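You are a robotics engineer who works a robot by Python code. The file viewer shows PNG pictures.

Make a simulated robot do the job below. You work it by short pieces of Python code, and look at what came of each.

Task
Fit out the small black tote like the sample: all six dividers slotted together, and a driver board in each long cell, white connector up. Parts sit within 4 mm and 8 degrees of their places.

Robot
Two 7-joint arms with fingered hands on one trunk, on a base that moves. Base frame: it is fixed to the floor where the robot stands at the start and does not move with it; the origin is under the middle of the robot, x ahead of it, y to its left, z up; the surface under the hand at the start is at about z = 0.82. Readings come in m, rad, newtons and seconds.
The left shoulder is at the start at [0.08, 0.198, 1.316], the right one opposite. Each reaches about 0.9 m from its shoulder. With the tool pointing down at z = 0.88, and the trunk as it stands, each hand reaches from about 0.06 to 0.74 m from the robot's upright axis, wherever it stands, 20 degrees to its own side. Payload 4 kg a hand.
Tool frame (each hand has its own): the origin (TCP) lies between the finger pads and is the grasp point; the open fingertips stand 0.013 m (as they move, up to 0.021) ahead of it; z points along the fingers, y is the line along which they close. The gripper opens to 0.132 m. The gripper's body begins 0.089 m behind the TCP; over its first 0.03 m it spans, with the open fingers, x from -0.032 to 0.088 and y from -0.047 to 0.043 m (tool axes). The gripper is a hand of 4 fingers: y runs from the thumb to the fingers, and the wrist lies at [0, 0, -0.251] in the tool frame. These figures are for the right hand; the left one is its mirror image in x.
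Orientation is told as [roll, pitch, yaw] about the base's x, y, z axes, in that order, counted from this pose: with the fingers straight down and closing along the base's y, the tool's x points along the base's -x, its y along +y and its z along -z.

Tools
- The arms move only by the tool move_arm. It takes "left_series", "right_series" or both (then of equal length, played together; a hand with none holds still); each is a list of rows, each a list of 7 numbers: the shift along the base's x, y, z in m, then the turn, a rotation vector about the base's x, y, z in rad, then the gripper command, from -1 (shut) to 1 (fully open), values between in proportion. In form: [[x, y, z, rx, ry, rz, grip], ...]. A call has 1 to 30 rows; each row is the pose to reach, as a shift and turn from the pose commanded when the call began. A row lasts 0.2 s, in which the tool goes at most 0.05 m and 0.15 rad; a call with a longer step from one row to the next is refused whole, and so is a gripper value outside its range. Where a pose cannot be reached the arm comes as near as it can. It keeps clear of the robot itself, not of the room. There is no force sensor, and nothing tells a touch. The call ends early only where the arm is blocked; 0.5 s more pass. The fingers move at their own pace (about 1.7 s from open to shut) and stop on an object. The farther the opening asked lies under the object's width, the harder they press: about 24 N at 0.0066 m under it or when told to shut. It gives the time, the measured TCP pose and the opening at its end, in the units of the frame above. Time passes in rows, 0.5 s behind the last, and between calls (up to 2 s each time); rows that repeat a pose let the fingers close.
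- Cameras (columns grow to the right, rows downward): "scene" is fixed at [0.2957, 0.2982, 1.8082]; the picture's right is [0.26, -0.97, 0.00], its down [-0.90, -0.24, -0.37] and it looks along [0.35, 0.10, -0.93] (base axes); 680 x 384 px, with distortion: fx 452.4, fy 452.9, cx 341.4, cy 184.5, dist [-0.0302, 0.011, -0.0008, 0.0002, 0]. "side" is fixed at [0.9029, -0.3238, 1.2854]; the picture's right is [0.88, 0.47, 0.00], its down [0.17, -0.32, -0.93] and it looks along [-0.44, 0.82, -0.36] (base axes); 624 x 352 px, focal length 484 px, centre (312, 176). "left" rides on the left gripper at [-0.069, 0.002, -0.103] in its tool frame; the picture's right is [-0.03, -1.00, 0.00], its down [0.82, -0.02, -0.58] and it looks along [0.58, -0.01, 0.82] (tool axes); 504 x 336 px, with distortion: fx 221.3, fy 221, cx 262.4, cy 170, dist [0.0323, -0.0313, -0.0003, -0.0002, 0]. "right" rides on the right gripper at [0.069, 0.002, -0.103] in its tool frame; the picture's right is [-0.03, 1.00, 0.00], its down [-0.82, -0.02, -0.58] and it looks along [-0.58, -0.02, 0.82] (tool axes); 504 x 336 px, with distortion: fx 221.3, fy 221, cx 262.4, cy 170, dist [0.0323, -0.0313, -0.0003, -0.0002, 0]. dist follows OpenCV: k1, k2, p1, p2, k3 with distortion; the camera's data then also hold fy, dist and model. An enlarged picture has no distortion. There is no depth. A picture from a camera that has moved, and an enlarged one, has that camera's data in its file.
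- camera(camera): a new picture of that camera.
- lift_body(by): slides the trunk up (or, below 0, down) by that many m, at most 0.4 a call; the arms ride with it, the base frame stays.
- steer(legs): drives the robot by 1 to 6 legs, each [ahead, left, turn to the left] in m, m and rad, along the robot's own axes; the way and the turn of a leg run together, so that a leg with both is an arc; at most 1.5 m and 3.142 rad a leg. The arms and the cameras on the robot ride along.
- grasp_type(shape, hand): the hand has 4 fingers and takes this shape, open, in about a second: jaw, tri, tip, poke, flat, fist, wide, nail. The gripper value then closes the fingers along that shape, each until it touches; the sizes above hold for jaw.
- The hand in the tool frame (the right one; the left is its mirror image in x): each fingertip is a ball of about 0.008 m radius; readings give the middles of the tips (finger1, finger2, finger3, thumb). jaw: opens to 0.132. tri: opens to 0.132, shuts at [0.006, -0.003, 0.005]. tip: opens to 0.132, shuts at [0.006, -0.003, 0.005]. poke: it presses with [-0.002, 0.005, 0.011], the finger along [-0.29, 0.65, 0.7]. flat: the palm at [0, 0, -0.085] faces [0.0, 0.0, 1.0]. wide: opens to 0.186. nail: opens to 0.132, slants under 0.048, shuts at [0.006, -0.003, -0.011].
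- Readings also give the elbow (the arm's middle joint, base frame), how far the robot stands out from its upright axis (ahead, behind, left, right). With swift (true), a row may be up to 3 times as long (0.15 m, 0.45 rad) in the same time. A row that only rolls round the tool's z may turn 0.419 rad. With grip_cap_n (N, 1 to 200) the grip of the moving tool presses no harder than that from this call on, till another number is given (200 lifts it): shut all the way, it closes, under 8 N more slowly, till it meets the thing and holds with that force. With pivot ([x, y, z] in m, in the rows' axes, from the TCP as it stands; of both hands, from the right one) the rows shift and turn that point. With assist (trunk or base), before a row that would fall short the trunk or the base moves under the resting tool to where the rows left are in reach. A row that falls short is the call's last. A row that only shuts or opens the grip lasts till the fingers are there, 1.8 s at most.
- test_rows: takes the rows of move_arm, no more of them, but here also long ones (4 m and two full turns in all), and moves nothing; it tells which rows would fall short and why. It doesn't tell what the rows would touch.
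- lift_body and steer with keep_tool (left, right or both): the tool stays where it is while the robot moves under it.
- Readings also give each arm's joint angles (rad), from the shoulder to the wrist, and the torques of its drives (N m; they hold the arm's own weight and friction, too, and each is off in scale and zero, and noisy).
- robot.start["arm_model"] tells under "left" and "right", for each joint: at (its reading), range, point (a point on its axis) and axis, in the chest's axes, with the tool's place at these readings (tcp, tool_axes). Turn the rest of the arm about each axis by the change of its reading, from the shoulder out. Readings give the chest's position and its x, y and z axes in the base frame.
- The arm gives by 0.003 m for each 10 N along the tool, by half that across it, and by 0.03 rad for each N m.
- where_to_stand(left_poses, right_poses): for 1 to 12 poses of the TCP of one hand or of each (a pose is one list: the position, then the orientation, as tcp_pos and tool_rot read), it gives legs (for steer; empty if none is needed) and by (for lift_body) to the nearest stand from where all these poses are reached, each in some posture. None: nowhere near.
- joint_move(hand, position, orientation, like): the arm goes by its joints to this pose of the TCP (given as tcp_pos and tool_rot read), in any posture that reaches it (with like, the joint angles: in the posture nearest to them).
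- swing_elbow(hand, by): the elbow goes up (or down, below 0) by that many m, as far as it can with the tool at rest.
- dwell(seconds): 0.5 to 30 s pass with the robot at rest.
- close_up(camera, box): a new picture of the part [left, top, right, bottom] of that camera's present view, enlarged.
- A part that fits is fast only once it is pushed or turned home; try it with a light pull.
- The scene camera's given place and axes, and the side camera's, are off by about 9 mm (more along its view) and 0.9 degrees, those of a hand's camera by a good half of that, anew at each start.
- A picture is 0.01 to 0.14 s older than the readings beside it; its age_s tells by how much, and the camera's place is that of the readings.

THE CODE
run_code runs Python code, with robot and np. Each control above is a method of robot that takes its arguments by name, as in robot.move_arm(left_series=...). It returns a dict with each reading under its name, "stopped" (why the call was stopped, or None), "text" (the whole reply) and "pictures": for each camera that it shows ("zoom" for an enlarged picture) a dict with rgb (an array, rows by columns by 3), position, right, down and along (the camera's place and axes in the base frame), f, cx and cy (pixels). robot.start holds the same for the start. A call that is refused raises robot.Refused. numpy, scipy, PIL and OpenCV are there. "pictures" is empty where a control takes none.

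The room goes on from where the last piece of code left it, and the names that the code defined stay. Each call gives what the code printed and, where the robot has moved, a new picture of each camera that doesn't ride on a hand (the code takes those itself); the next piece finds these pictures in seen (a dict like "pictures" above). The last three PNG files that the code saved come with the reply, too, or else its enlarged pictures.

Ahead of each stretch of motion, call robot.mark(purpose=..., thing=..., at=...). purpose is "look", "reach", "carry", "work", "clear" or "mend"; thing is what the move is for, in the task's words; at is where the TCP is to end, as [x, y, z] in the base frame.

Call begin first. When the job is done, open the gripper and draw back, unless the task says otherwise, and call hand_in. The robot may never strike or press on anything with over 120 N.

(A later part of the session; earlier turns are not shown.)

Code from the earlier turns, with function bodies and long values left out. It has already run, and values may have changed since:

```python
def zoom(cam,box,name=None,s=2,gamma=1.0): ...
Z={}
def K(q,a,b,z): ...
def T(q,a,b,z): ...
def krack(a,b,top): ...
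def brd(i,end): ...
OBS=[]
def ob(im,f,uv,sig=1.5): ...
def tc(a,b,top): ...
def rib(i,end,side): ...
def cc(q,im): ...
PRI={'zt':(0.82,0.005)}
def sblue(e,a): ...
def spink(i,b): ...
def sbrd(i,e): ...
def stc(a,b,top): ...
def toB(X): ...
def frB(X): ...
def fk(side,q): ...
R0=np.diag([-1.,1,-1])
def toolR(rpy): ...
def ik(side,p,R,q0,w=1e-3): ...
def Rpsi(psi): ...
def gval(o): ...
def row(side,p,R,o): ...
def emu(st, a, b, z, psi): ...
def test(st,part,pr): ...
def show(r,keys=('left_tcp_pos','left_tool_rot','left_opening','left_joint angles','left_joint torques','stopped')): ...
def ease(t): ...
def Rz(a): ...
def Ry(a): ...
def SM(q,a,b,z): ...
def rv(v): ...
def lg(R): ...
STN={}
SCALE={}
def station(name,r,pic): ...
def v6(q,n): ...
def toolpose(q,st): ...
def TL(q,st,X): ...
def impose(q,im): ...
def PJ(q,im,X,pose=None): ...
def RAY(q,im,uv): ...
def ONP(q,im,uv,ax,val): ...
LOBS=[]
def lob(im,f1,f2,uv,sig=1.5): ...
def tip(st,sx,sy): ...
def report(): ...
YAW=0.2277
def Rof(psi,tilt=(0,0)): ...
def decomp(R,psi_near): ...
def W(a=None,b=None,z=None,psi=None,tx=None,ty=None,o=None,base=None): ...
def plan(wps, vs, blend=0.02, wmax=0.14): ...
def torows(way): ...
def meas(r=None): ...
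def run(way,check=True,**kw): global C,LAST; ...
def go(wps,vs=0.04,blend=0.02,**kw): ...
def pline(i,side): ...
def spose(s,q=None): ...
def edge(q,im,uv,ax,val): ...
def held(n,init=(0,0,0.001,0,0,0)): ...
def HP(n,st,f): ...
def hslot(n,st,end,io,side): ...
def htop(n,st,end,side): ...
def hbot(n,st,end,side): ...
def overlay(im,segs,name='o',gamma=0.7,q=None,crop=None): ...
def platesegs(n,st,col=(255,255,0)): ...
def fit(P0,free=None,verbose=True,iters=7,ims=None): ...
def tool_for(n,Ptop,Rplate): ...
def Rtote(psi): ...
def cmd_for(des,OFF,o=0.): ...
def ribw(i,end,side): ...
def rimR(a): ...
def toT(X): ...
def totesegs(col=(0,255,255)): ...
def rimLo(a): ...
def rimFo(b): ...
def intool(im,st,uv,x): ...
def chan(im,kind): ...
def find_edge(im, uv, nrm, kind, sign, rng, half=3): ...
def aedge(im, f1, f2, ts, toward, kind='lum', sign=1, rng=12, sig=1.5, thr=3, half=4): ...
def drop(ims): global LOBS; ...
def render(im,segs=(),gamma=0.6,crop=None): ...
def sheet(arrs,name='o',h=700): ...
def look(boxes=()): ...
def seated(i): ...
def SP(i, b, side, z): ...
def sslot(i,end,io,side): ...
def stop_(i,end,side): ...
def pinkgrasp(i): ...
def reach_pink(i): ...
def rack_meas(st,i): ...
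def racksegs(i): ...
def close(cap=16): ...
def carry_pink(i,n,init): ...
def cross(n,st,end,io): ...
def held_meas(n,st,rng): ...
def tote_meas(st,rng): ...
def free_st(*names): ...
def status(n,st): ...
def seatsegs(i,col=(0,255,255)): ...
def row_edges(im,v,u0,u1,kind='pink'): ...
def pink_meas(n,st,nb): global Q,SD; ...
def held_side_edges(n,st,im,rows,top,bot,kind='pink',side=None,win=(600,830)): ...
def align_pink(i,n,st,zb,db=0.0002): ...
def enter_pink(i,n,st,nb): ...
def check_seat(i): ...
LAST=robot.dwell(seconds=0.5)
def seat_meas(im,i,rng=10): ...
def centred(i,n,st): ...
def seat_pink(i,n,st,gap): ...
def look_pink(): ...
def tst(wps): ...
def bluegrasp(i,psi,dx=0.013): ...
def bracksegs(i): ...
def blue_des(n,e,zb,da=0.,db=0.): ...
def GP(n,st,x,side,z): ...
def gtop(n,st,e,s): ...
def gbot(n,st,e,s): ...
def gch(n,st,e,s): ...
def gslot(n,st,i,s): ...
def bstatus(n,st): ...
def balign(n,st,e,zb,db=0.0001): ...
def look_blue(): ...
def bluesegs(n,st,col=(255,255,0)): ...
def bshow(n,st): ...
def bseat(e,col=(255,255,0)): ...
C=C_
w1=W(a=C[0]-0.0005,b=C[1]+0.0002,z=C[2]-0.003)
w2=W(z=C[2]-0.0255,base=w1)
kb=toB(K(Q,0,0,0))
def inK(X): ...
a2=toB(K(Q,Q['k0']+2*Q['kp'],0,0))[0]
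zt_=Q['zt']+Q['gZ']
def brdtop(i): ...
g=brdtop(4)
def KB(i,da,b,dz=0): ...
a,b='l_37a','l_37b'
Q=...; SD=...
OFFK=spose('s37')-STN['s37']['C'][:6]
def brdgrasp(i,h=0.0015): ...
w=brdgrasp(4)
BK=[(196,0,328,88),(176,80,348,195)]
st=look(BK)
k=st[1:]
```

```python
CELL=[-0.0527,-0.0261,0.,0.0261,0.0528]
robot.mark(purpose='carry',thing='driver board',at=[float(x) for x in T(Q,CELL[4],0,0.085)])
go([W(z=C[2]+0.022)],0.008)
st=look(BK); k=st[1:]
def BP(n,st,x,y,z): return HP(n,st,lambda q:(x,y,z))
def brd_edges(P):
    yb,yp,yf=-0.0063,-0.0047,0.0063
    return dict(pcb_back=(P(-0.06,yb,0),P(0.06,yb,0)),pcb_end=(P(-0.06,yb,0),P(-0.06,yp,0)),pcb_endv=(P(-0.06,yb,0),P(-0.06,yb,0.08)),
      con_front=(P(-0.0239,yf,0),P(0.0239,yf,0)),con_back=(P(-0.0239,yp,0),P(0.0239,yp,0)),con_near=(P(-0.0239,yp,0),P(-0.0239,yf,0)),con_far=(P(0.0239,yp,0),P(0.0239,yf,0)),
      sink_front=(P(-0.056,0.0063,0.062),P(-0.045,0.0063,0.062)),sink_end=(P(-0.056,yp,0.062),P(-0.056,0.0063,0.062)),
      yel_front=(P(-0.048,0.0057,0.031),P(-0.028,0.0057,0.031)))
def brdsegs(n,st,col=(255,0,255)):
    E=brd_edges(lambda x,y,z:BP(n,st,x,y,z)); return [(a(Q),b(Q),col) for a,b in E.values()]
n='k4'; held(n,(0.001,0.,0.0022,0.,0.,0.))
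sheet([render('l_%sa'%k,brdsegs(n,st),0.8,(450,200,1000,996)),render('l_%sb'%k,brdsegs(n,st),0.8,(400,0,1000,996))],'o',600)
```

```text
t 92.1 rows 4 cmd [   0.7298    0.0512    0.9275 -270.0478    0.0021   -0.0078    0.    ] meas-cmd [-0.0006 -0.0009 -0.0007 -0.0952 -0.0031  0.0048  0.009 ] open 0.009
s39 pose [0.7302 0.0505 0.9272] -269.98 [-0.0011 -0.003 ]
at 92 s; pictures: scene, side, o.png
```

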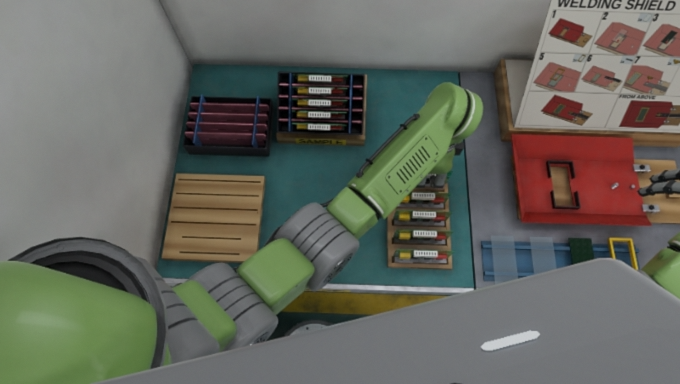

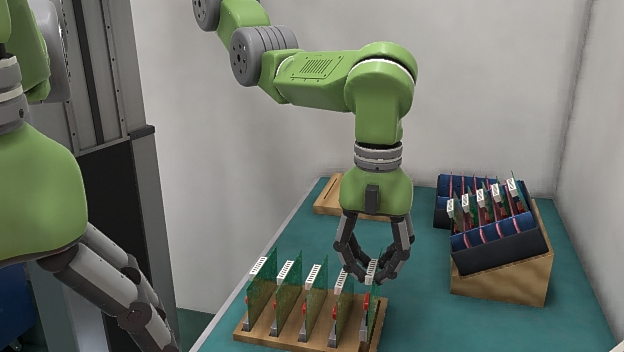

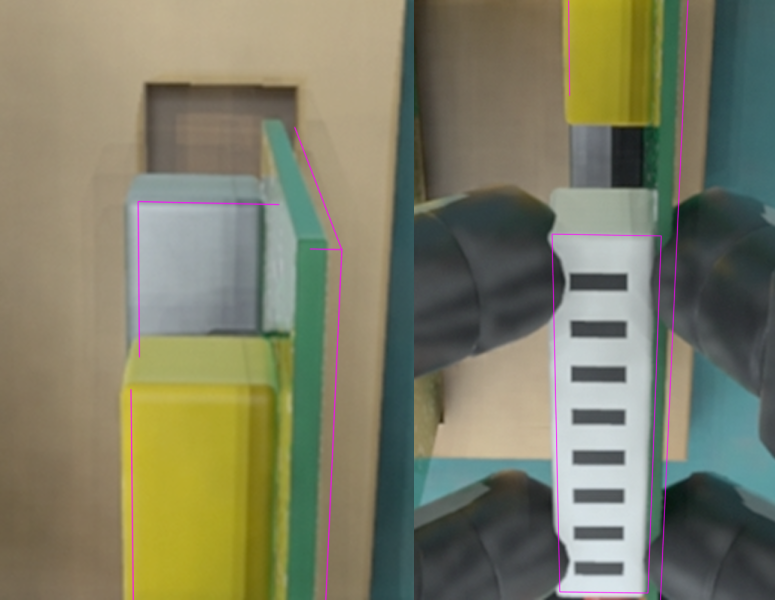

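```python
from scipy import ndimage as ndi
_chan0=chan
def chan(im,kind):
    if kind=='yellow':
        a=Z[im]['rgb'].astype(float); return 0.5*(a[...,0]+a[...,1])-a[...,2]
    return _chan0(im,kind)
def brd_edges(P):
    yb,yp,yf=-0.0061,-0.0045,0.0063
    return dict(pcb_back=(P(-0.06,yb,0),P(0.06,yb,0)),pcb_end=(P(-0.06,yb,0),P(-0.06,yp,0)),pcb_endv=(P(-0.06,yb,0),P(-0.06,yb,0.08)),
      con_front=(P(-0.0239,yf,0),P(0.0239,yf,0)),con_back=(P(-0.0239,yp,0),P(0.0239,yp,0)),con_near=(P(-0.0239,yp,0),P(-0.0239,yf,0)),con_far=(P(0.0239,yp,0),P(0.0239,yf,0)),
      sink_front=(P(-0.056,0.0064,0.062),P(-0.045,0.0064,0.062)),sink_end=(P(-0.056,yp,0.062),P(-0.056,0.0064,0.062)),
      yel_front=(P(-0.048,0.0059,0.031),P(-0.028,0.0059,0.031)))
def blobs(im,P):
    lum=chan(im,'lum'); s=SCALE[im]; out=[]
    pred=PJ(Q,im,np.array([P(-Q['c1']+j*2*Q['c1']/7,0.0012,0)(Q) for j in range(8)]))
    c=pred/s; x0,x1=int(c[:,0].min()-28),int(c[:,0].max()+28); y0,y1=max(int(c[:,1].min()-25),0),min(int(c[:,1].max()+18),lum.shape[0])
    sub=lum[y0:y1,x0:x1]; hi=np.percentile(sub,85); lab,nl=ndi.label(sub<0.6*hi); cs=[]
    for l in range(1,nl+1):
        yy,xx=np.nonzero(lab==l)
        if 120<len(yy)<520 and 18<np.ptp(xx)<40 and np.ptp(yy)<16 and xx.min()>0 and xx.max()<sub.shape[1]-1: cs.append(((xx.mean()+x0+0.5)*s,(yy.mean()+y0+0.5)*s))
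    cs=sorted(cs,key=lambda p:p[1]); return cs,pred
def brd_meas(n,st):
    global Q,SD
    k=st[1:]; a,b='l_%sa'%k,'l_%sb'%k; P=lambda x,y,z:BP(n,st,x,y,z); E=brd_edges(P)
    cs,pred=blobs(b,P)
    OBS[:]=[o for o in OBS if o[0] not in (a,b)]
    if len(cs)!=8: print('blobs',len(cs))
    for j,c in enumerate(cs):
        jj=j if len(cs)==8 else int(np.argmin(np.abs(pred[:,1]-c[1]))); ob(b,P(-Q['c1']+jj*2*Q['c1']/7,0.0012,0),c,1.5)
    for it,rng in enumerate((45,12)):
        drop([a,b])
        if it==0: Q,SD=fit(Q,free_st(n),verbose=False,ims=[b],iters=3)
        aedge(a,*E['yel_front'],[0.15,0.35,0.55],(1,0),'yellow',1,rng,2); aedge(b,*E['yel_front'],[0.8],(1,0),'yellow',1,rng,2)
        if it: aedge(a,*E['pcb_back'],[0.03,0.08,0.13],(1,0),'green',-1,rng,2)
        Q,SD=fit(Q,free_st(n),verbose=it==1,ims=[a,b],iters=4)
    print('held',v6(Q,n+'_').round(4),'sd',[round(float(SD[n+'_%d'%i]),4) for i in range(6)])
def kstatus(n,st):
    print('off',(spose(st)-STN[st]['C'][:6]).round(4))
    for e in (-1,1): print('bottom',toT(BP(n,st,e*0.06,0,0.08)(Q)).round(4),'top',toT(BP(n,st,e*0.06,0,0)(Q)).round(4))
brd_meas(n,st)
def brd_des(n,ab,zb,tilt=0.):
    # ab: middle of the board's foot in the tote, zb its height; tilt: top leans to the near side
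    Rb=Rz(Q['tyaw'])@Ry(-tilt)@Rz(np.radians(-270))@R0
    foot=T(Q,ab[0],ab[1],zb); return tool_for(n,foot-Rb@np.array([0,0,0.08]),Rb)
OFFT=np.array([0.0003,-0.0004,0.0006,0.,-0.001,0.002])
def carry_brd(n,c,tilt=0.,lift=None):
    w=cmd_for(brd_des(n,(CELL[c],0),0.064,tilt*0.),OFFT)
    robot.mark(purpose='carry',thing='driver board',at=[float(x) for x in T(Q,CELL[c],0,0.085)])
    wps=([W(z=lift)] if lift else [])+[W(b=C[1]+0.13,a=C[0]+0.25*(0.73-C[0]),z=0.955),W(a=0.745,b=0.45,z=0.976,base=w),W(z=0.974,a=w[0]-0.003,base=w),w]
    go(wps,([0.009] if lift else [])+[0.035,0.042,0.035,0.012],blend=([0.006] if lift else [])+[0.04,0.06,0.008])
    st=look(BK); k=st[1:]; Z['sc_h'+k]=zoom('scene',[205,85,295,150]); Z['sd_h'+k]=zoom('side',[415,135,536,205]); return st
def cellsegs(): return sum([seatsegs(i)[:2] for i in range(4)],[])+bseat(1,(0,255,255))+bseat(-1,(0,255,255))
def boxsegs(n,st,col=(255,255,0)):
    c=[BP(n,st,x,-0.0053,z)(Q) for x,z in ((-0.06,0),(0.06,0),(0.06,0.08),(-0.06,0.08))]; return [(c[j],c[(j+1)%4],col) for j in range(4)]
def kshow(n,st):
    k=st[1:]
    sheet([render('l_%sa'%k,brdsegs(n,st)+cellsegs(),0.7,(300,150,1200,996)),render('sc_h'+k,boxsegs(n,st),0.7,(350,0,950,770)),render('sd_h'+k,boxsegs(n,st),0.7,(200,0,1000,704))],'o',560)
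st=carry_brd(n,4); brd_meas(n,st); kstatus(n,st); kshow(n,st)
```

```text
cost 2.1 23
held [ 0.0006  0.0003  0.0007  0.0055 -0.0008 -0.0051] sd [0.0006, 0.0, 0.001, 0.0045, 0.0141, 0.002]
t 96.7 rows 17 cmd [   0.9267    0.5025    0.9647 -270.3072    0.0002    0.0035    0.    ] meas-cmd [ 0.0006  0.0007  0.0007 -0.2369 -0.0001  0.0025  0.0091] open 0.0091
s40 pose [0.9282 0.5021 0.9653] -270.49 [-0.0002  0.0066]
cost 1.5 23
held [ 0.0005  0.0002  0.0007  0.0035 -0.0028 -0.0053] sd [0.0006, 0.0, 0.001, 0.0045, 0.014, 0.002]
off [ 0.0015 -0.0004  0.0006 -0.1875 -0.0004  0.0031]
bottom [0.0541 0.0604 0.0642] top [0.0543 0.0602 0.1442]
bottom [ 0.0537 -0.0596  0.0639] top [ 0.0539 -0.0598  0.1439]
at 97 s; pictures: scene, side, o.png
```

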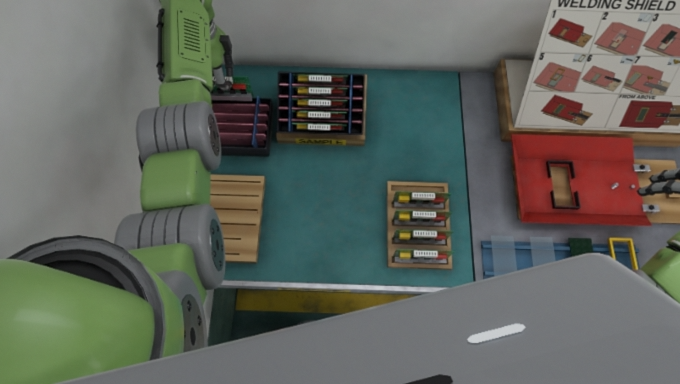

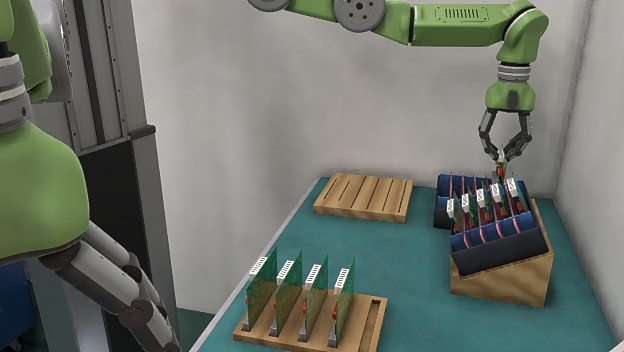

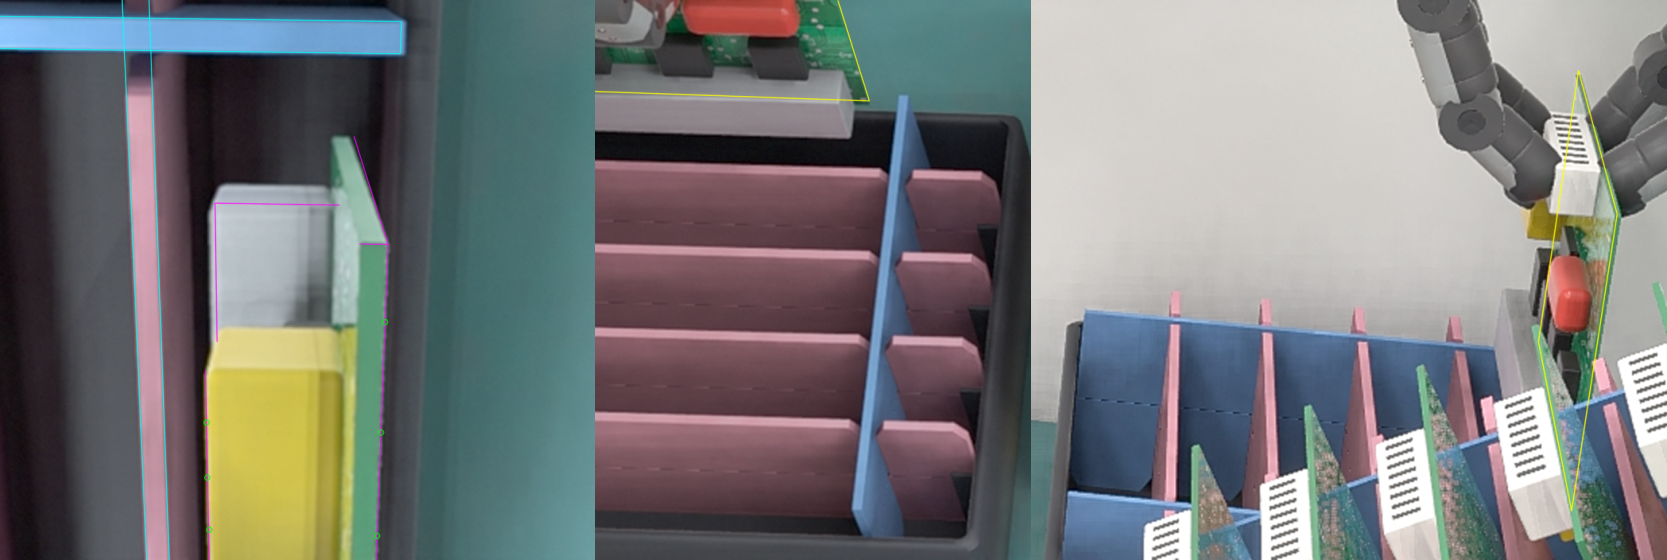

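```python
def set_brd(n,st,c,zb,tilt,da=0.):
    OFF=spose(st)-STN[st]['C'][:6]
    w0=cmd_for(brd_des(n,(CELL[c]+da,0),0.052,0.),OFF); w=cmd_for(brd_des(n,(CELL[c]+da,0),zb,tilt),OFF)
    wm=w0+(w-w0)*0.8
    return go([w0,wm,w],[0.010,0.013,0.005],blend=0.002)
r=set_brd(n,st,4,0.0032,0.)
if r:
    print(LAST['left_joint torques'],LAST['left_joint angles'])
    st=look(BK); k=st[1:]; Z['sc_h'+k]=zoom('scene',[205,85,295,150]); Z['sd_h'+k]=zoom('side',[415,150,536,220]); brd_meas(n,st); kstatus(n,st); kshow(n,st)
```

```text
t 98.5 rows 8 cmd [   0.9253    0.5023    0.9038 -270.129    -0.0024    0.0004    0.    ] meas-cmd [ 0.0002 -0.      0.001  -0.4151  0.0025  0.0056  0.0092] open 0.0092
[-0.11, 17.65, 11.36, 4.79, 0.0, -0.13, 0.03] [0.41, 0.867, 0.138, 0.377, 2.642, 1.66, -0.691]
s41 pose [0.9266 0.5015 0.9041] -270.52 [0.0007 0.0063]
cost 3.7 23
held [ 0.0006  0.0002  0.0006  0.0005 -0.0031 -0.0018] sd [0.0007, 0.0, 0.001, 0.0046, 0.0142, 0.0021]
off [ 0.0012 -0.0007  0.0002 -0.3894  0.0031  0.0059]
bottom [0.0525 0.0598 0.0031] top [0.053  0.0595 0.0831]
bottom [ 0.0516 -0.0602  0.0026] top [ 0.0521 -0.0605  0.0826]
at 98 s; pictures: scene, side, o.png
```

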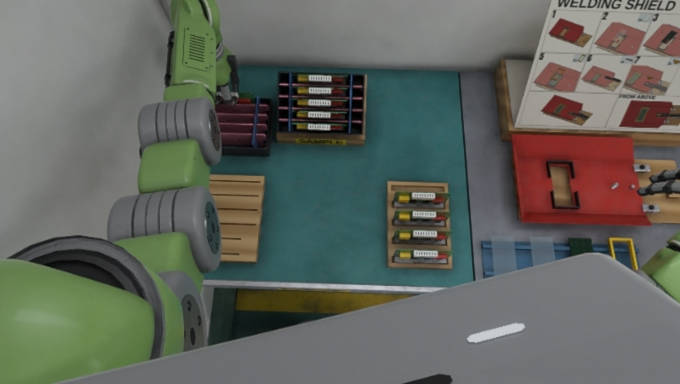

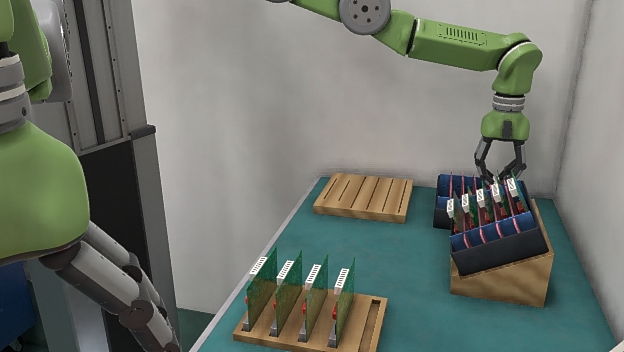

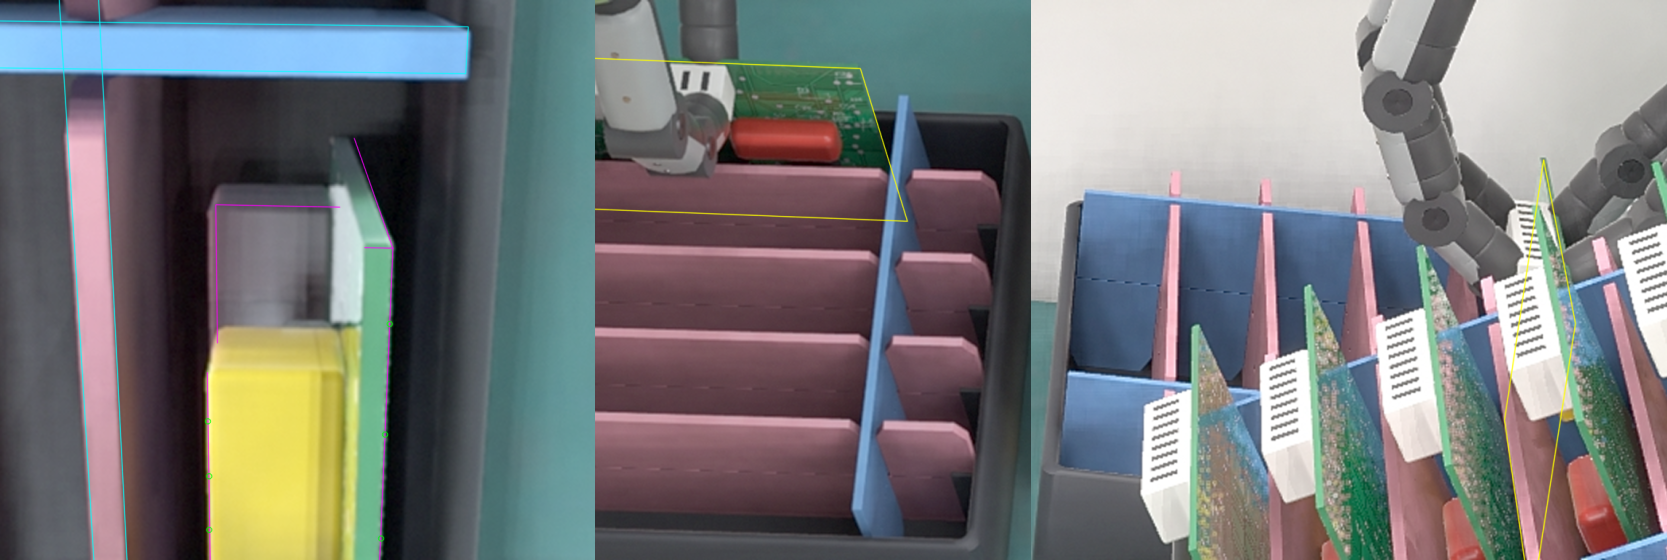

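```python
def brdtop(i): return toB(K(Q,Q['k0']+i*Q['kp']-0.0053,0,Q['gZ']))
def krsegs(i):
    E=brd_edges(lambda x,y,z:KB(i,-0.0053-y,-x,z)); return [(a(Q),b(Q),(255,0,255)) for a,b in E.values()]
def placed(c,col=(255,255,0)):
    p=[T(Q,CELL[c]+0.0053,b,z) for b,z in ((-0.06,0.083),(0.06,0.083),(0.06,0.058),(-0.06,0.058))]
    q=[T(Q,CELL[c]-0.0063,b,0.083) for b in (-0.0239,0.0239)]
    return [(p[0],p[1],col),(p[1],p[2],col),(p[0],p[3],col),(q[0],q[1],col)]
def reach_brd(i,first=None):
    w=brdgrasp(i,0.002); w[6]=0.019
    robot.mark(purpose='reach',thing='driver board',at=[float(x) for x in frB(w[:3])])
    wps=(first or [W(z=0.930,o=0.019)])+[W(a=0.745,b=0.44,z=0.936,base=w),W(b=w[1]+0.04,z=0.933,base=w),W(z=0.928,base=w),w]
    go(wps,[0.012]*(len(wps)-4)+[0.04,0.045,0.03,0.011],blend=[0.006]*(len(wps)-4)+[0.06,0.02,0.008])
    st=look(BK); k=st[1:]; Z['sc_t'+k]=zoom('scene',[172,82,285,158])
    sheet([render('l_%sb'%k,krsegs(i),0.8,(400,0,1000,996)),render('sc_t'+k,sum([placed(c) for c in range(i+1,5)],[]),0.7,(150,0,1200,770))],'o',520); return st
robot.mark(purpose='clear',thing='driver board',at=[float(x) for x in frB(C[:3])])
run([W(o=0.019)],check=False)
OFFK=np.array([0.0015,-0.0012,0.0002,0.08,-0.003,0.006])
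if LAST['left_opening']>0.015: st=reach_brd(3)
```

```text
t 100.5 rows 1 cmd [   0.9253    0.5023    0.9038 -270.129    -0.0024    0.0004    0.019 ] meas-cmd [-0.0003 -0.0005  0.0017 -0.3009  0.0005  0.0056  0.0007] open 0.0197
t 105.2 rows 19 cmd [   0.6881    0.0503    0.9055 -270.0755    0.003    -0.006     0.019 ] meas-cmd [-0.0004 -0.0018 -0.0005 -0.1248  0.      0.007   0.0007] open 0.0197
s42 pose [0.6882 0.049  0.9053] -270.16 [0.0032 0.002 ]
at 105 s; pictures: scene, side, o.png
```

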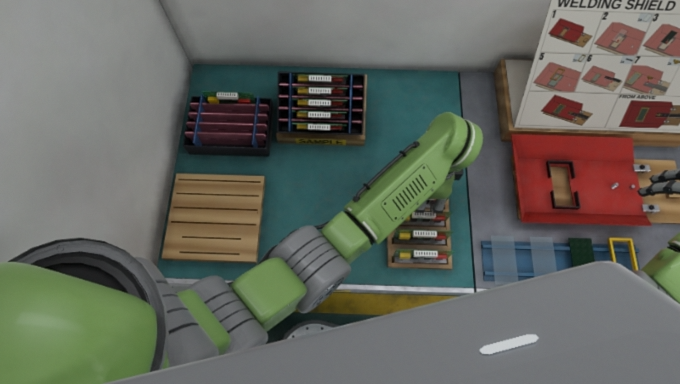

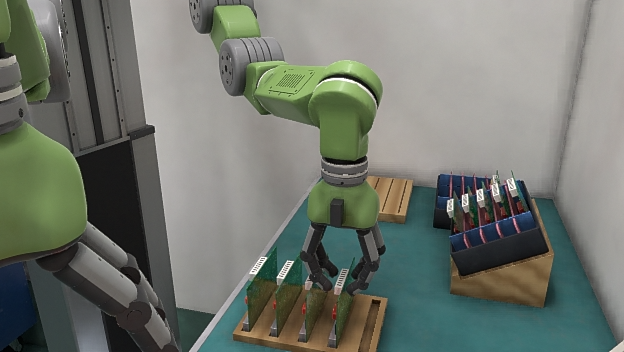

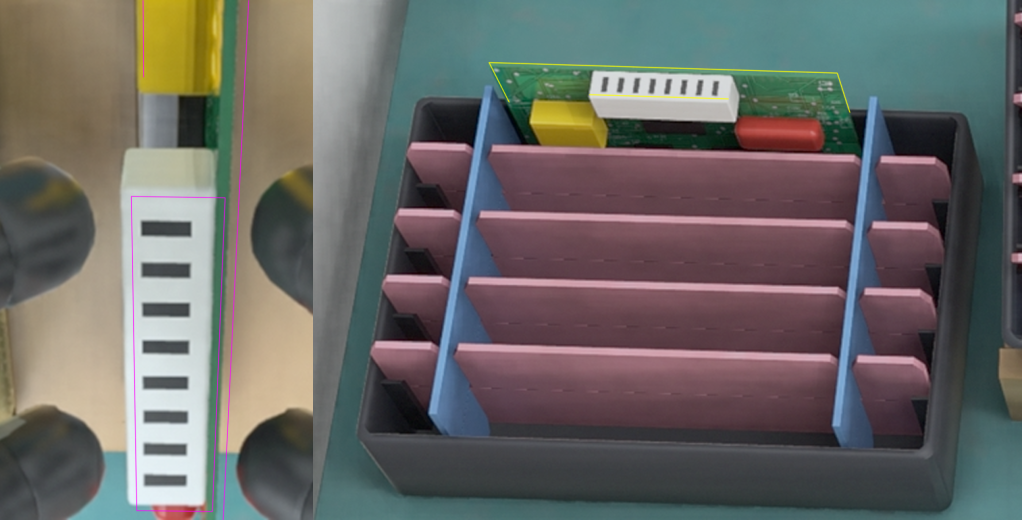

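```python
def seg_d(p,a,b):
    t=np.clip((p-a)@(b-a)/((b-a)@(b-a)),0,1); return np.linalg.norm(p-a-t*(b-a))
def finger_room(n,c,zb,tilt,o,nb_da=0.):
    des=brd_des(n,(CELL[c],0),zb,tilt); R=Rof(des[3],des[4:6]); p=R.T@(T(Q,CELL[c+1]-0.0063+nb_da,0,0.083)-frB(des[:3])); p=np.array([-p[1],p[2]])*1000
    yb=o*500+8
    return min(seg_d(p,np.array([yb,5.2]),np.array([yb+17.3,-10.9]))-8.2, seg_d(p,np.array([yb+0.7,15.3]),np.array([yb+6.3,11.])))
close()
n='k3'; held(n,(0.0003,0.0004,0.0006,0.,0.,-0.004))
OFFT=np.array([0.0012,-0.0005,0.0005,-0.2,0.001,0.004])
st=carry_brd(n,3,lift=C[2]+0.016); brd_meas(n,st); kstatus(n,st); kshow(n,st)
for tilt in (0,0.09): print(tilt,[(zb,round(finger_room(n,3,zb,tilt,0.018),1)) for zb in (0.004,0.006,0.008,0.010,0.012,0.016)])
```

```text
t 106.5 rows 1 cmd [   0.6881    0.0503    0.9055 -270.0755    0.003    -0.006     0.    ] meas-cmd [-0.0003 -0.0018 -0.0009 -0.1249 -0.      0.005   0.0101] open 0.0101
t 111.3 rows 18 cmd [   0.8991    0.5023    0.9647 -270.0441   -0.001    -0.004     0.    ] meas-cmd [ 0.0007 -0.0013  0.0001 -0.0989 -0.002   0.003   0.01  ] open 0.01
s43 pose [0.9008 0.5004 0.9652] -270.13 [-0.0023 -0.0014]
cost 1.9 23
held [-0.0009 -0.0002  0.001   0.0072 -0.0015 -0.0014] sd [0.0006, 0.0, 0.001, 0.0045, 0.0142, 0.002]
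off [ 0.0017 -0.0018  0.0005 -0.0879 -0.0013  0.0026]
bottom [0.0279 0.0598 0.0636] top [0.0272 0.0598 0.1436]
bottom [ 0.0279 -0.0602  0.0637] top [ 0.0272 -0.0602  0.1437]
0 [(0.004, np.float64(-8.2)), (0.006, np.float64(-6.7)), (0.008, np.float64(-5.2)), (0.01, np.float64(-3.8)), (0.012, np.float64(-2.3)), (0.016, np.float64(0.7))]
0.09 [(0.004, np.float64(-1.9)), (0.006, np.float64(-0.5)), (0.008, np.float64(0.8)), (0.01, np.float64(2.2)), (0.012, np.float64(3.5)), (0.016, np.float64(5.9))]
at 111 s; pictures: scene, side, o.png
```

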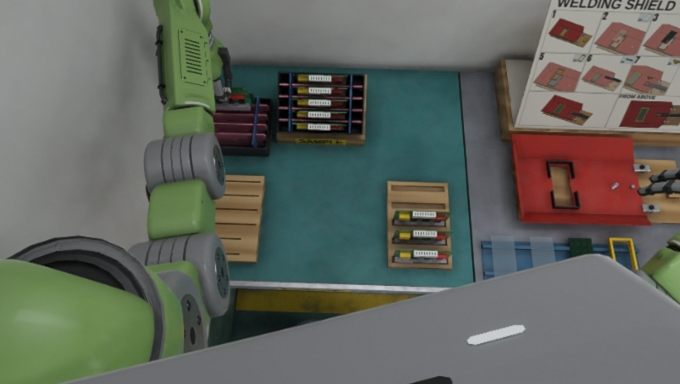

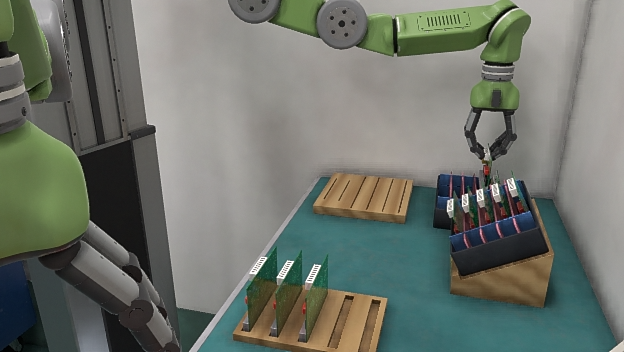

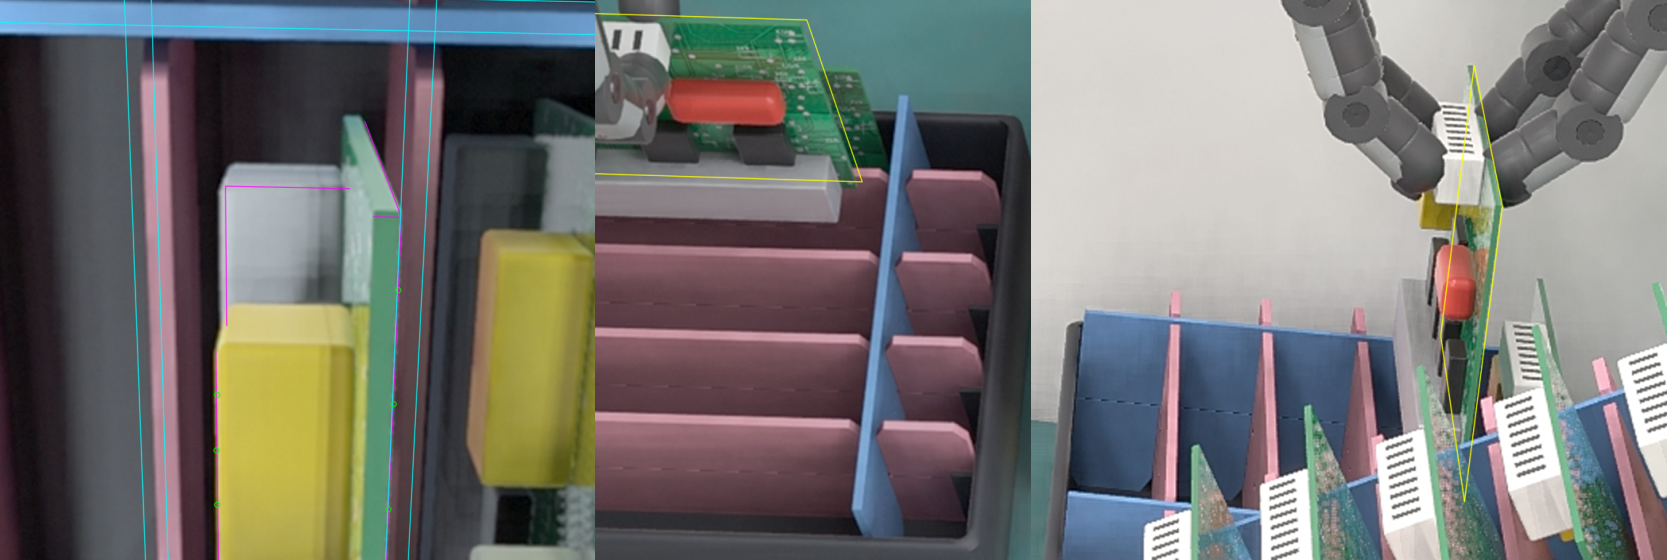

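```python
def refresh_pinks(im):
    global Q,SD
    for i in range(4):
        LOBS[:]=[o for o in LOBS if o[0]!=im or True]
        aedge(im,stop_(i,-1,1),stop_(i,1,1),[0.03,0.07,0.2,0.35,0.5,0.65,0.8,0.93,0.97],(0,1),'red',1,7,1.2)
    Q,SD=fit(Q,lambda k:k[:2] in('q0','q1','q2','q3') and k[2]!='b',ims=[im],verbose=False)
refresh_pinks('sc_t6')
def tote_fix(n,st,c,scene=True):
    global Q,SD
    k=st[1:]; a,b,sc='l_%sa'%k,'l_%sb'%k,'sc_h'+k; P=lambda x,y,z:BP(n,st,x,y,z); E=brd_edges(P)
    base=[o for o in LOBS if o[0] in (a,b)]
    for it,rng in enumerate((38,14)):
        drop([a,b,sc]); LOBS.extend(base)
        for i in (c-1,c):
            if 0<=i<4 and (i==c-1 or c==0): aedge(a,stop_(i,-1,-1),stop_(i,1,-1),[0.7,0.74,0.78,0.81],(1,0),'red',1,rng,2)
        bl=lambda x:(lambda q:T(q,x,q['pS']-q['pT']/2,q['fl']+q['pH']))
        aedge(a,bl(CELL[c]-0.008),bl(CELL[c]+0.008),[0.1,0.5,0.9],(0,1),'blue',-1,rng,4,thr=5)
        aedge(a,P(-0.056,0.0066,0.062),P(-0.045,0.0066,0.062),[0.3,0.5,0.7],(1,0),'lum',1,16,3,thr=4)
        if scene:
            aedge(sc,P(0.06,-0.0061,0),P(0.02,-0.0061,0),[0.1,0.3,0.5],(0,1),'lum',0,7,1.5)
            aedge(sc,P(0.054,0.0066,0.08),P(0.0,0.0066,0.08),[0.1,0.3,0.5],(0,1),'lum',-1,12,1.5,thr=4)
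        Q,SD=fit(Q,free_st(n,st),verbose=it==1,ims=[a,b,sc],iters=4)
    print('held',v6(Q,n+'_').round(4)); kstatus(n,st)
tote_fix(n,st,3); kshow(n,st)
```

```text
cost 13.7 39
held [-0.001  -0.0002  0.0007  0.0067 -0.0079 -0.0022]
off [ 0.0003 -0.0011 -0.0001 -0.1001 -0.0001 -0.0006]
bottom [0.0267 0.0613 0.0637] top [0.0258 0.0608 0.1437]
bottom [ 0.0267 -0.0587  0.0629] top [ 0.0258 -0.0592  0.1429]
at 111 s; pictures: o.png
```

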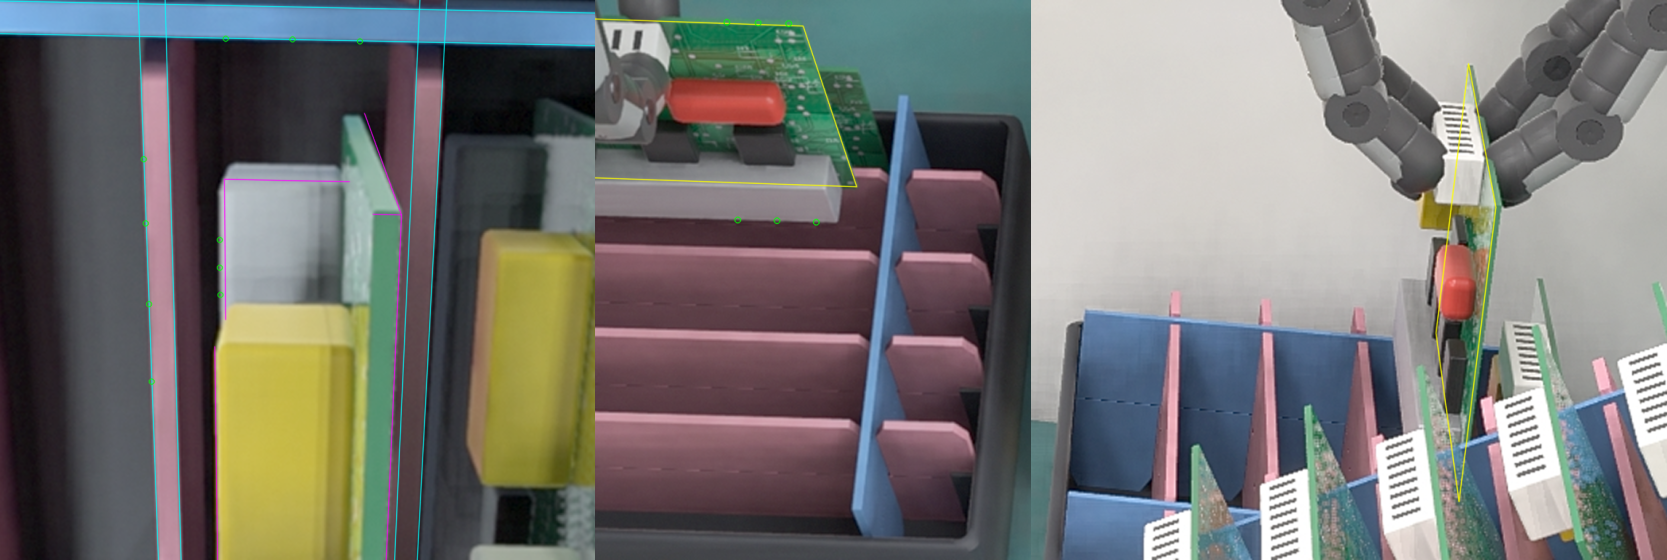

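```python
r=set_brd(n,st,3,0.0085,0.09,0.0004)
if r:
    print(LAST['left_joint torques'])
    st=look(BK); k=st[1:]; Z['sc_h'+k]=zoom('scene',[205,85,295,150]); Z['sd_h'+k]=zoom('side',[415,150,536,220]); brd_meas(n,st); tote_fix(n,st,3,False)
    sheet([render('l_%sa'%k,brdsegs(n,st)+cellsegs(),0.7,(300,150,1300,996)),render('l_%s'%k,[],0.7,(330,100,800,500)),render('sd_h'+k,boxsegs(n,st),0.7,(400,0,1000,604))],'o',520)
```

```text
t 113.1 rows 7 cmd [   0.8926    0.5015    0.9096 -270.0583   -0.0078   -0.0828    0.    ] meas-cmd [-0.0002  0.0002 -0.0001 -0.1818 -0.0005  0.0068  0.01  ] open 0.01
[-0.76, 16.23, 12.25, 6.02, 0.05, -0.24, 0.04]
s44 pose [0.8932 0.5006 0.909 ] -270.2 [-0.0082 -0.0755]
cost 2.1 23
held [-0.0009 -0.0002  0.001   0.0061  0.0003 -0.0009] sd [0.0006, 0.0, 0.001, 0.0046, 0.0142, 0.0021]
cost 7.8 33
held [-0.0005 -0.0003  0.0015  0.0025  0.0081  0.0002]
off [ 0.0003 -0.0006 -0.0006 -0.1432 -0.0003  0.0074]
bottom [0.0259 0.0587 0.0062] top [0.0197 0.06   0.0859]
bottom [ 0.0254 -0.0613  0.0081] top [ 0.0192 -0.06    0.0878]
at 113 s; pictures: scene, side, o.png
```

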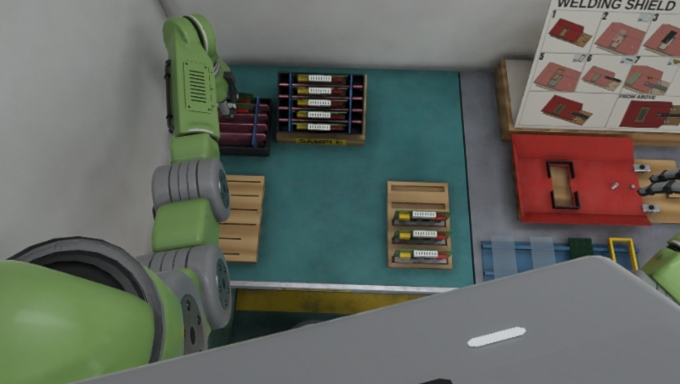

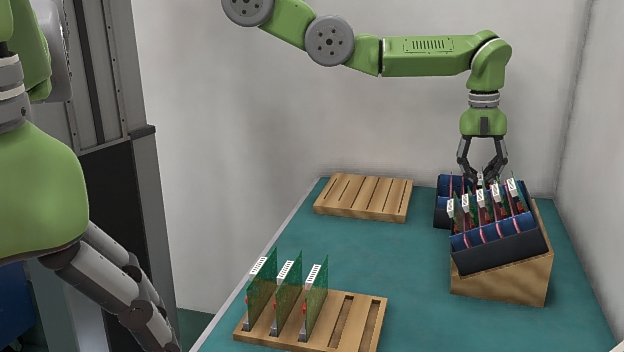

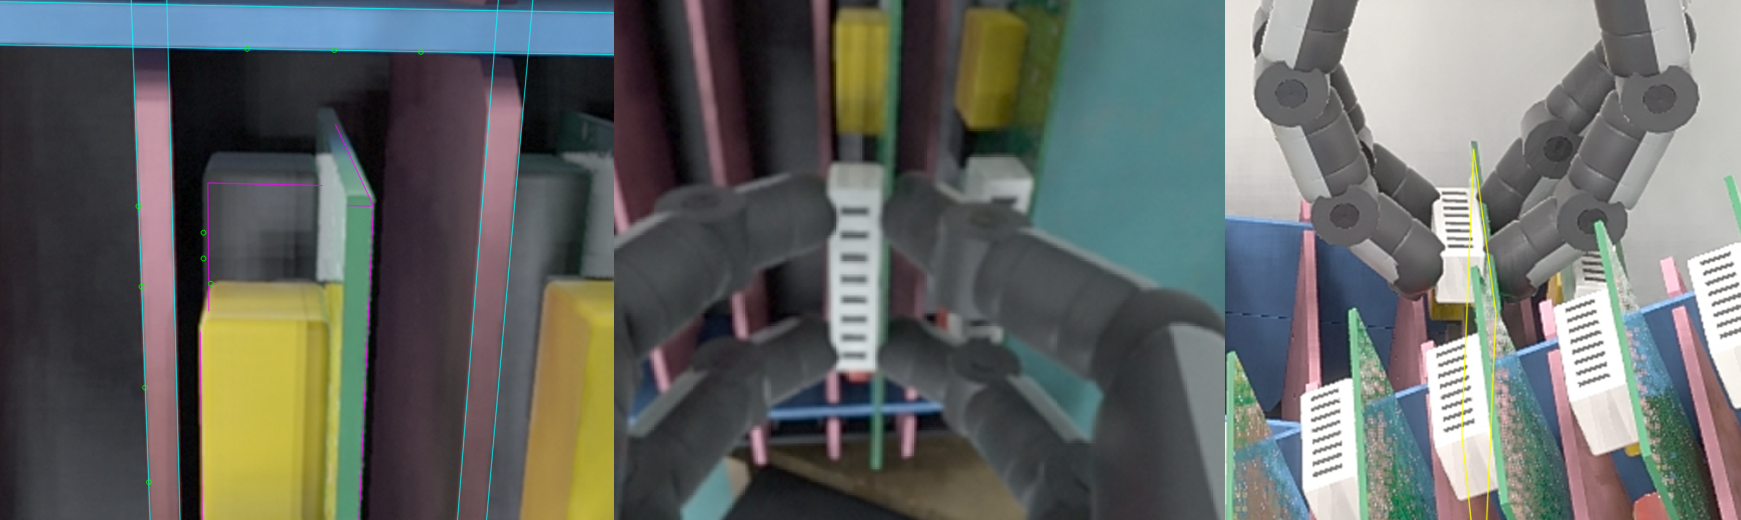

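```python
def release_brd():
    robot.mark(purpose='clear',thing='driver board',at=[float(x) for x in frB(C[:3]+[0,0,0.02])])
    run([W(o=0.018)],check=False)
    st=look(BK); k=st[1:]
    sheet([render('l_%sa'%k,cellsegs(),0.7,(300,150,1300,996)),render('l_%s'%k,[],0.7,(330,100,800,500))],'p',380)
release_brd()
OFFK=np.array([0.0005,-0.0012,-0.0002,-0.05,-0.001,0.007])
def rise(): return [W(z=C[2]+0.008,o=0.018),W(z=0.932,ty=C[5]*0.5,o=0.019)]
def reach_brd(i):
    w=brdgrasp(i,0.002); w[6]=0.019
    robot.mark(purpose='reach',thing='driver board',at=[float(x) for x in frB(w[:3])])
    wps=rise()+[W(a=min(0.745,C[0]-0.09),b=0.44,z=0.937,base=w),W(b=w[1]+0.04,z=0.933,base=w),W(z=0.928,base=w),w]
    go(wps,[0.005,0.012,0.04,0.045,0.03,0.011],blend=[0.002,0.005,0.06,0.02,0.008])
    st=look(BK); k=st[1:]; Z['sc_t'+k]=zoom('scene',[172,82,285,158])
    sheet([render('l_%sb'%k,krsegs(i),0.8,(400,0,1000,996)),render('sc_t'+k,sum([placed(c) for c in range(i+1,5)],[]),0.7,(150,0,1200,770))],'o',520); return st
if LAST['left_opening']>0.0145: st=reach_brd(2)
```

```text
t 114.4 rows 1 cmd [   0.8926    0.5015    0.9096 -270.0583   -0.0078   -0.0828    0.018 ] meas-cmd [ 0.     -0.0002 -0.     -0.1857  0.0015  0.0038 -0.0008] open 0.0172
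s45 pose [0.8933 0.5002 0.9091] -270.2 [-0.0071 -0.0772]
t 119.4 rows 19 cmd [   0.647     0.0503    0.9059 -269.9455    0.001    -0.007     0.019 ] meas-cmd [-0.0006  0.0006  0.0004 -0.1403 -0.001   0.004   0.0004] open 0.0194
s46 pose [0.6482 0.0502 0.9062] -270.01 [ 0.0004 -0.0024]
at 119 s; pictures: scene, side, p.png, o.png
```

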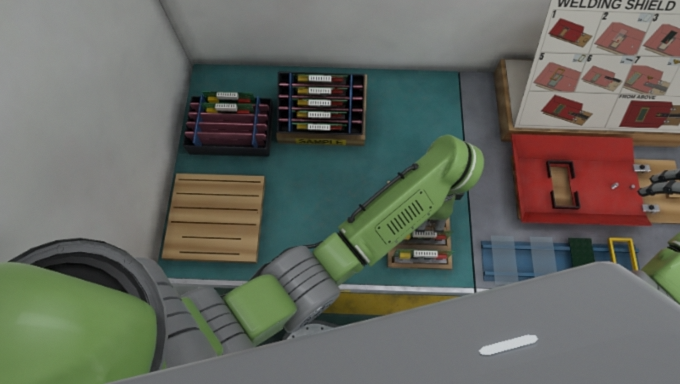

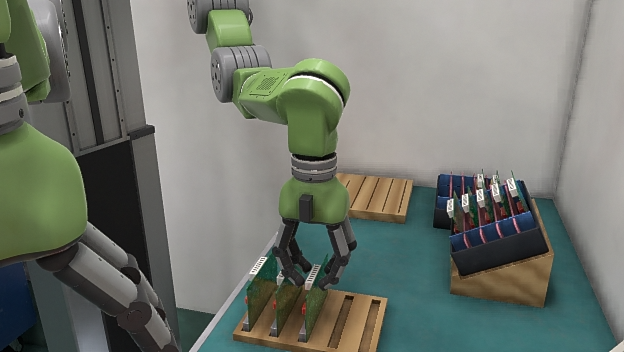

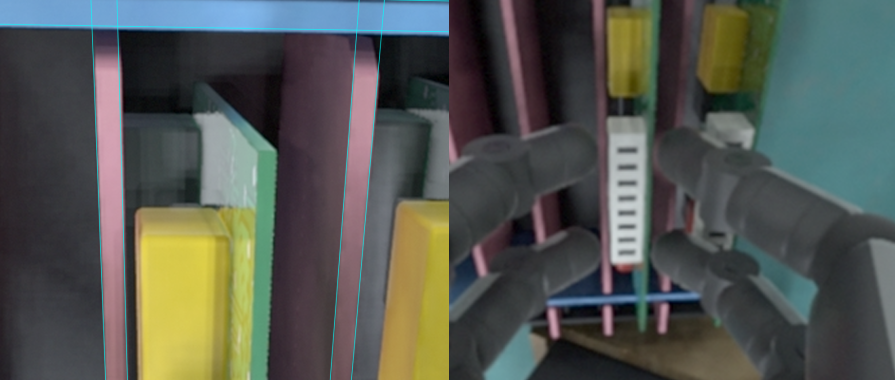

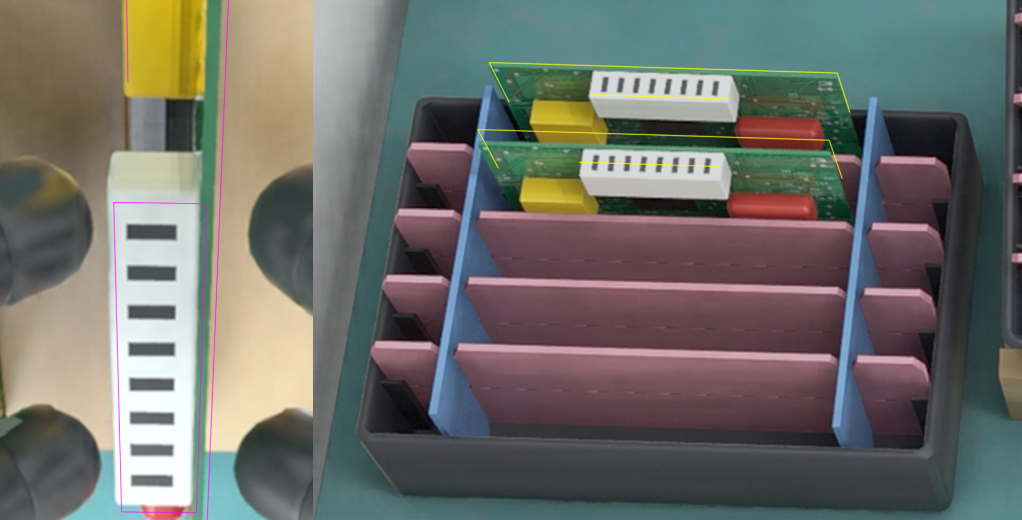

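```python
def placed_fit(c,sc,sd=None,rng=22,guess=None):
    global Q,SD
    n='w%d'%c
    if guess is not None or n+'a' not in Q:
        for k,s in (('a',0.01),('b',0.01),('y',0.05),('r',0.0005)): Q[n+k]=0.; PRI[n+k]=(0,s)
        Q[n+'a']=guess or 0.
    def P(x,y,z): return lambda q:T(q,CELL[c]+q[n+'a']-y+q[n+'y']*x+q[n+'r']*(0.08-z),q[n+'b']-x,0.083-z)
    lum=chan(sc,'lum'); OBS[:]=[o for o in OBS if o[0]!=sc]
    pred=PJ(Q,sc,np.array([P(-Q['c1']+j*2*Q['c1']/7,0.0012,0)(Q) for j in range(8)]))/2
    x0,x1,y0,y1=int(pred[:,0].min()-12),int(pred[:,0].max()+12),int(pred[:,1].min()-16),int(pred[:,1].max()+16)
    sub=lum[y0:y1,x0:x1]; hi=np.percentile(sub,85); lab,nl=ndi.label(sub<0.72*hi); cs=[]
    for l in range(1,nl+1):
        yy,xx=np.nonzero(lab==l)
        if 12<len(yy)<110 and np.ptp(xx)<10 and 5<np.ptp(yy)<18 and xx.min()>0 and yy.min()>0 and xx.max()<sub.shape[1]-1 and yy.max()<sub.shape[0]-1:
            wv=hi-sub[yy,xx]; cs.append((((xx@wv)/wv.sum()+x0+0.5)*2,((yy@wv)/wv.sum()+y0+0.5)*2))
    cs.sort()
    if len(cs)==8:
        for j,p in enumerate(cs): ob(sc,P(-Q['c1']+j*2*Q['c1']/7,0.0012,0),p,1)
    Q,SD=fit(Q,lambda k:k.startswith(n),ims=[sc],verbose=False,iters=3)
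    print('cell',c,'blobs',len(cs),'top off: along A %.1f mm, along B %.1f mm, turn %.2f deg'%(Q[n+'a']*1e3,Q[n+'b']*1e3,np.degrees(Q[n+'y'])))
    p=[P(x,-0.0053,z)(Q) for x,z in ((-0.06,0),(0.06,0),(0.06,0.03),(-0.06,0.03))]
    return [(p[0],p[1],(255,0,255)),(p[1],p[2],(255,0,255)),(p[0],p[3],(255,0,255))]
Z['sc_f1']=zoom('scene',[185,85,270,133]); Z['sd_f1']=zoom('side',[455,160,526,200])
sg=placed_fit(4,'sc_f1')+placed_fit(3,'sc_f1',guess=-0.004)
sheet([render('sc_f1',sg,0.7,(150,50,1150,600)),render('sd_f1',sg,0.7,(250,100,950,600))],'o',520)
```

```text
cell 4 blobs 0 top off: along A 0.0 mm, along B 0.0 mm, turn 0.00 deg
cell 3 blobs 0 top off: along A 0.0 mm, along B 0.0 mm, turn 0.00 deg
at 119 s; pictures: o.png
```

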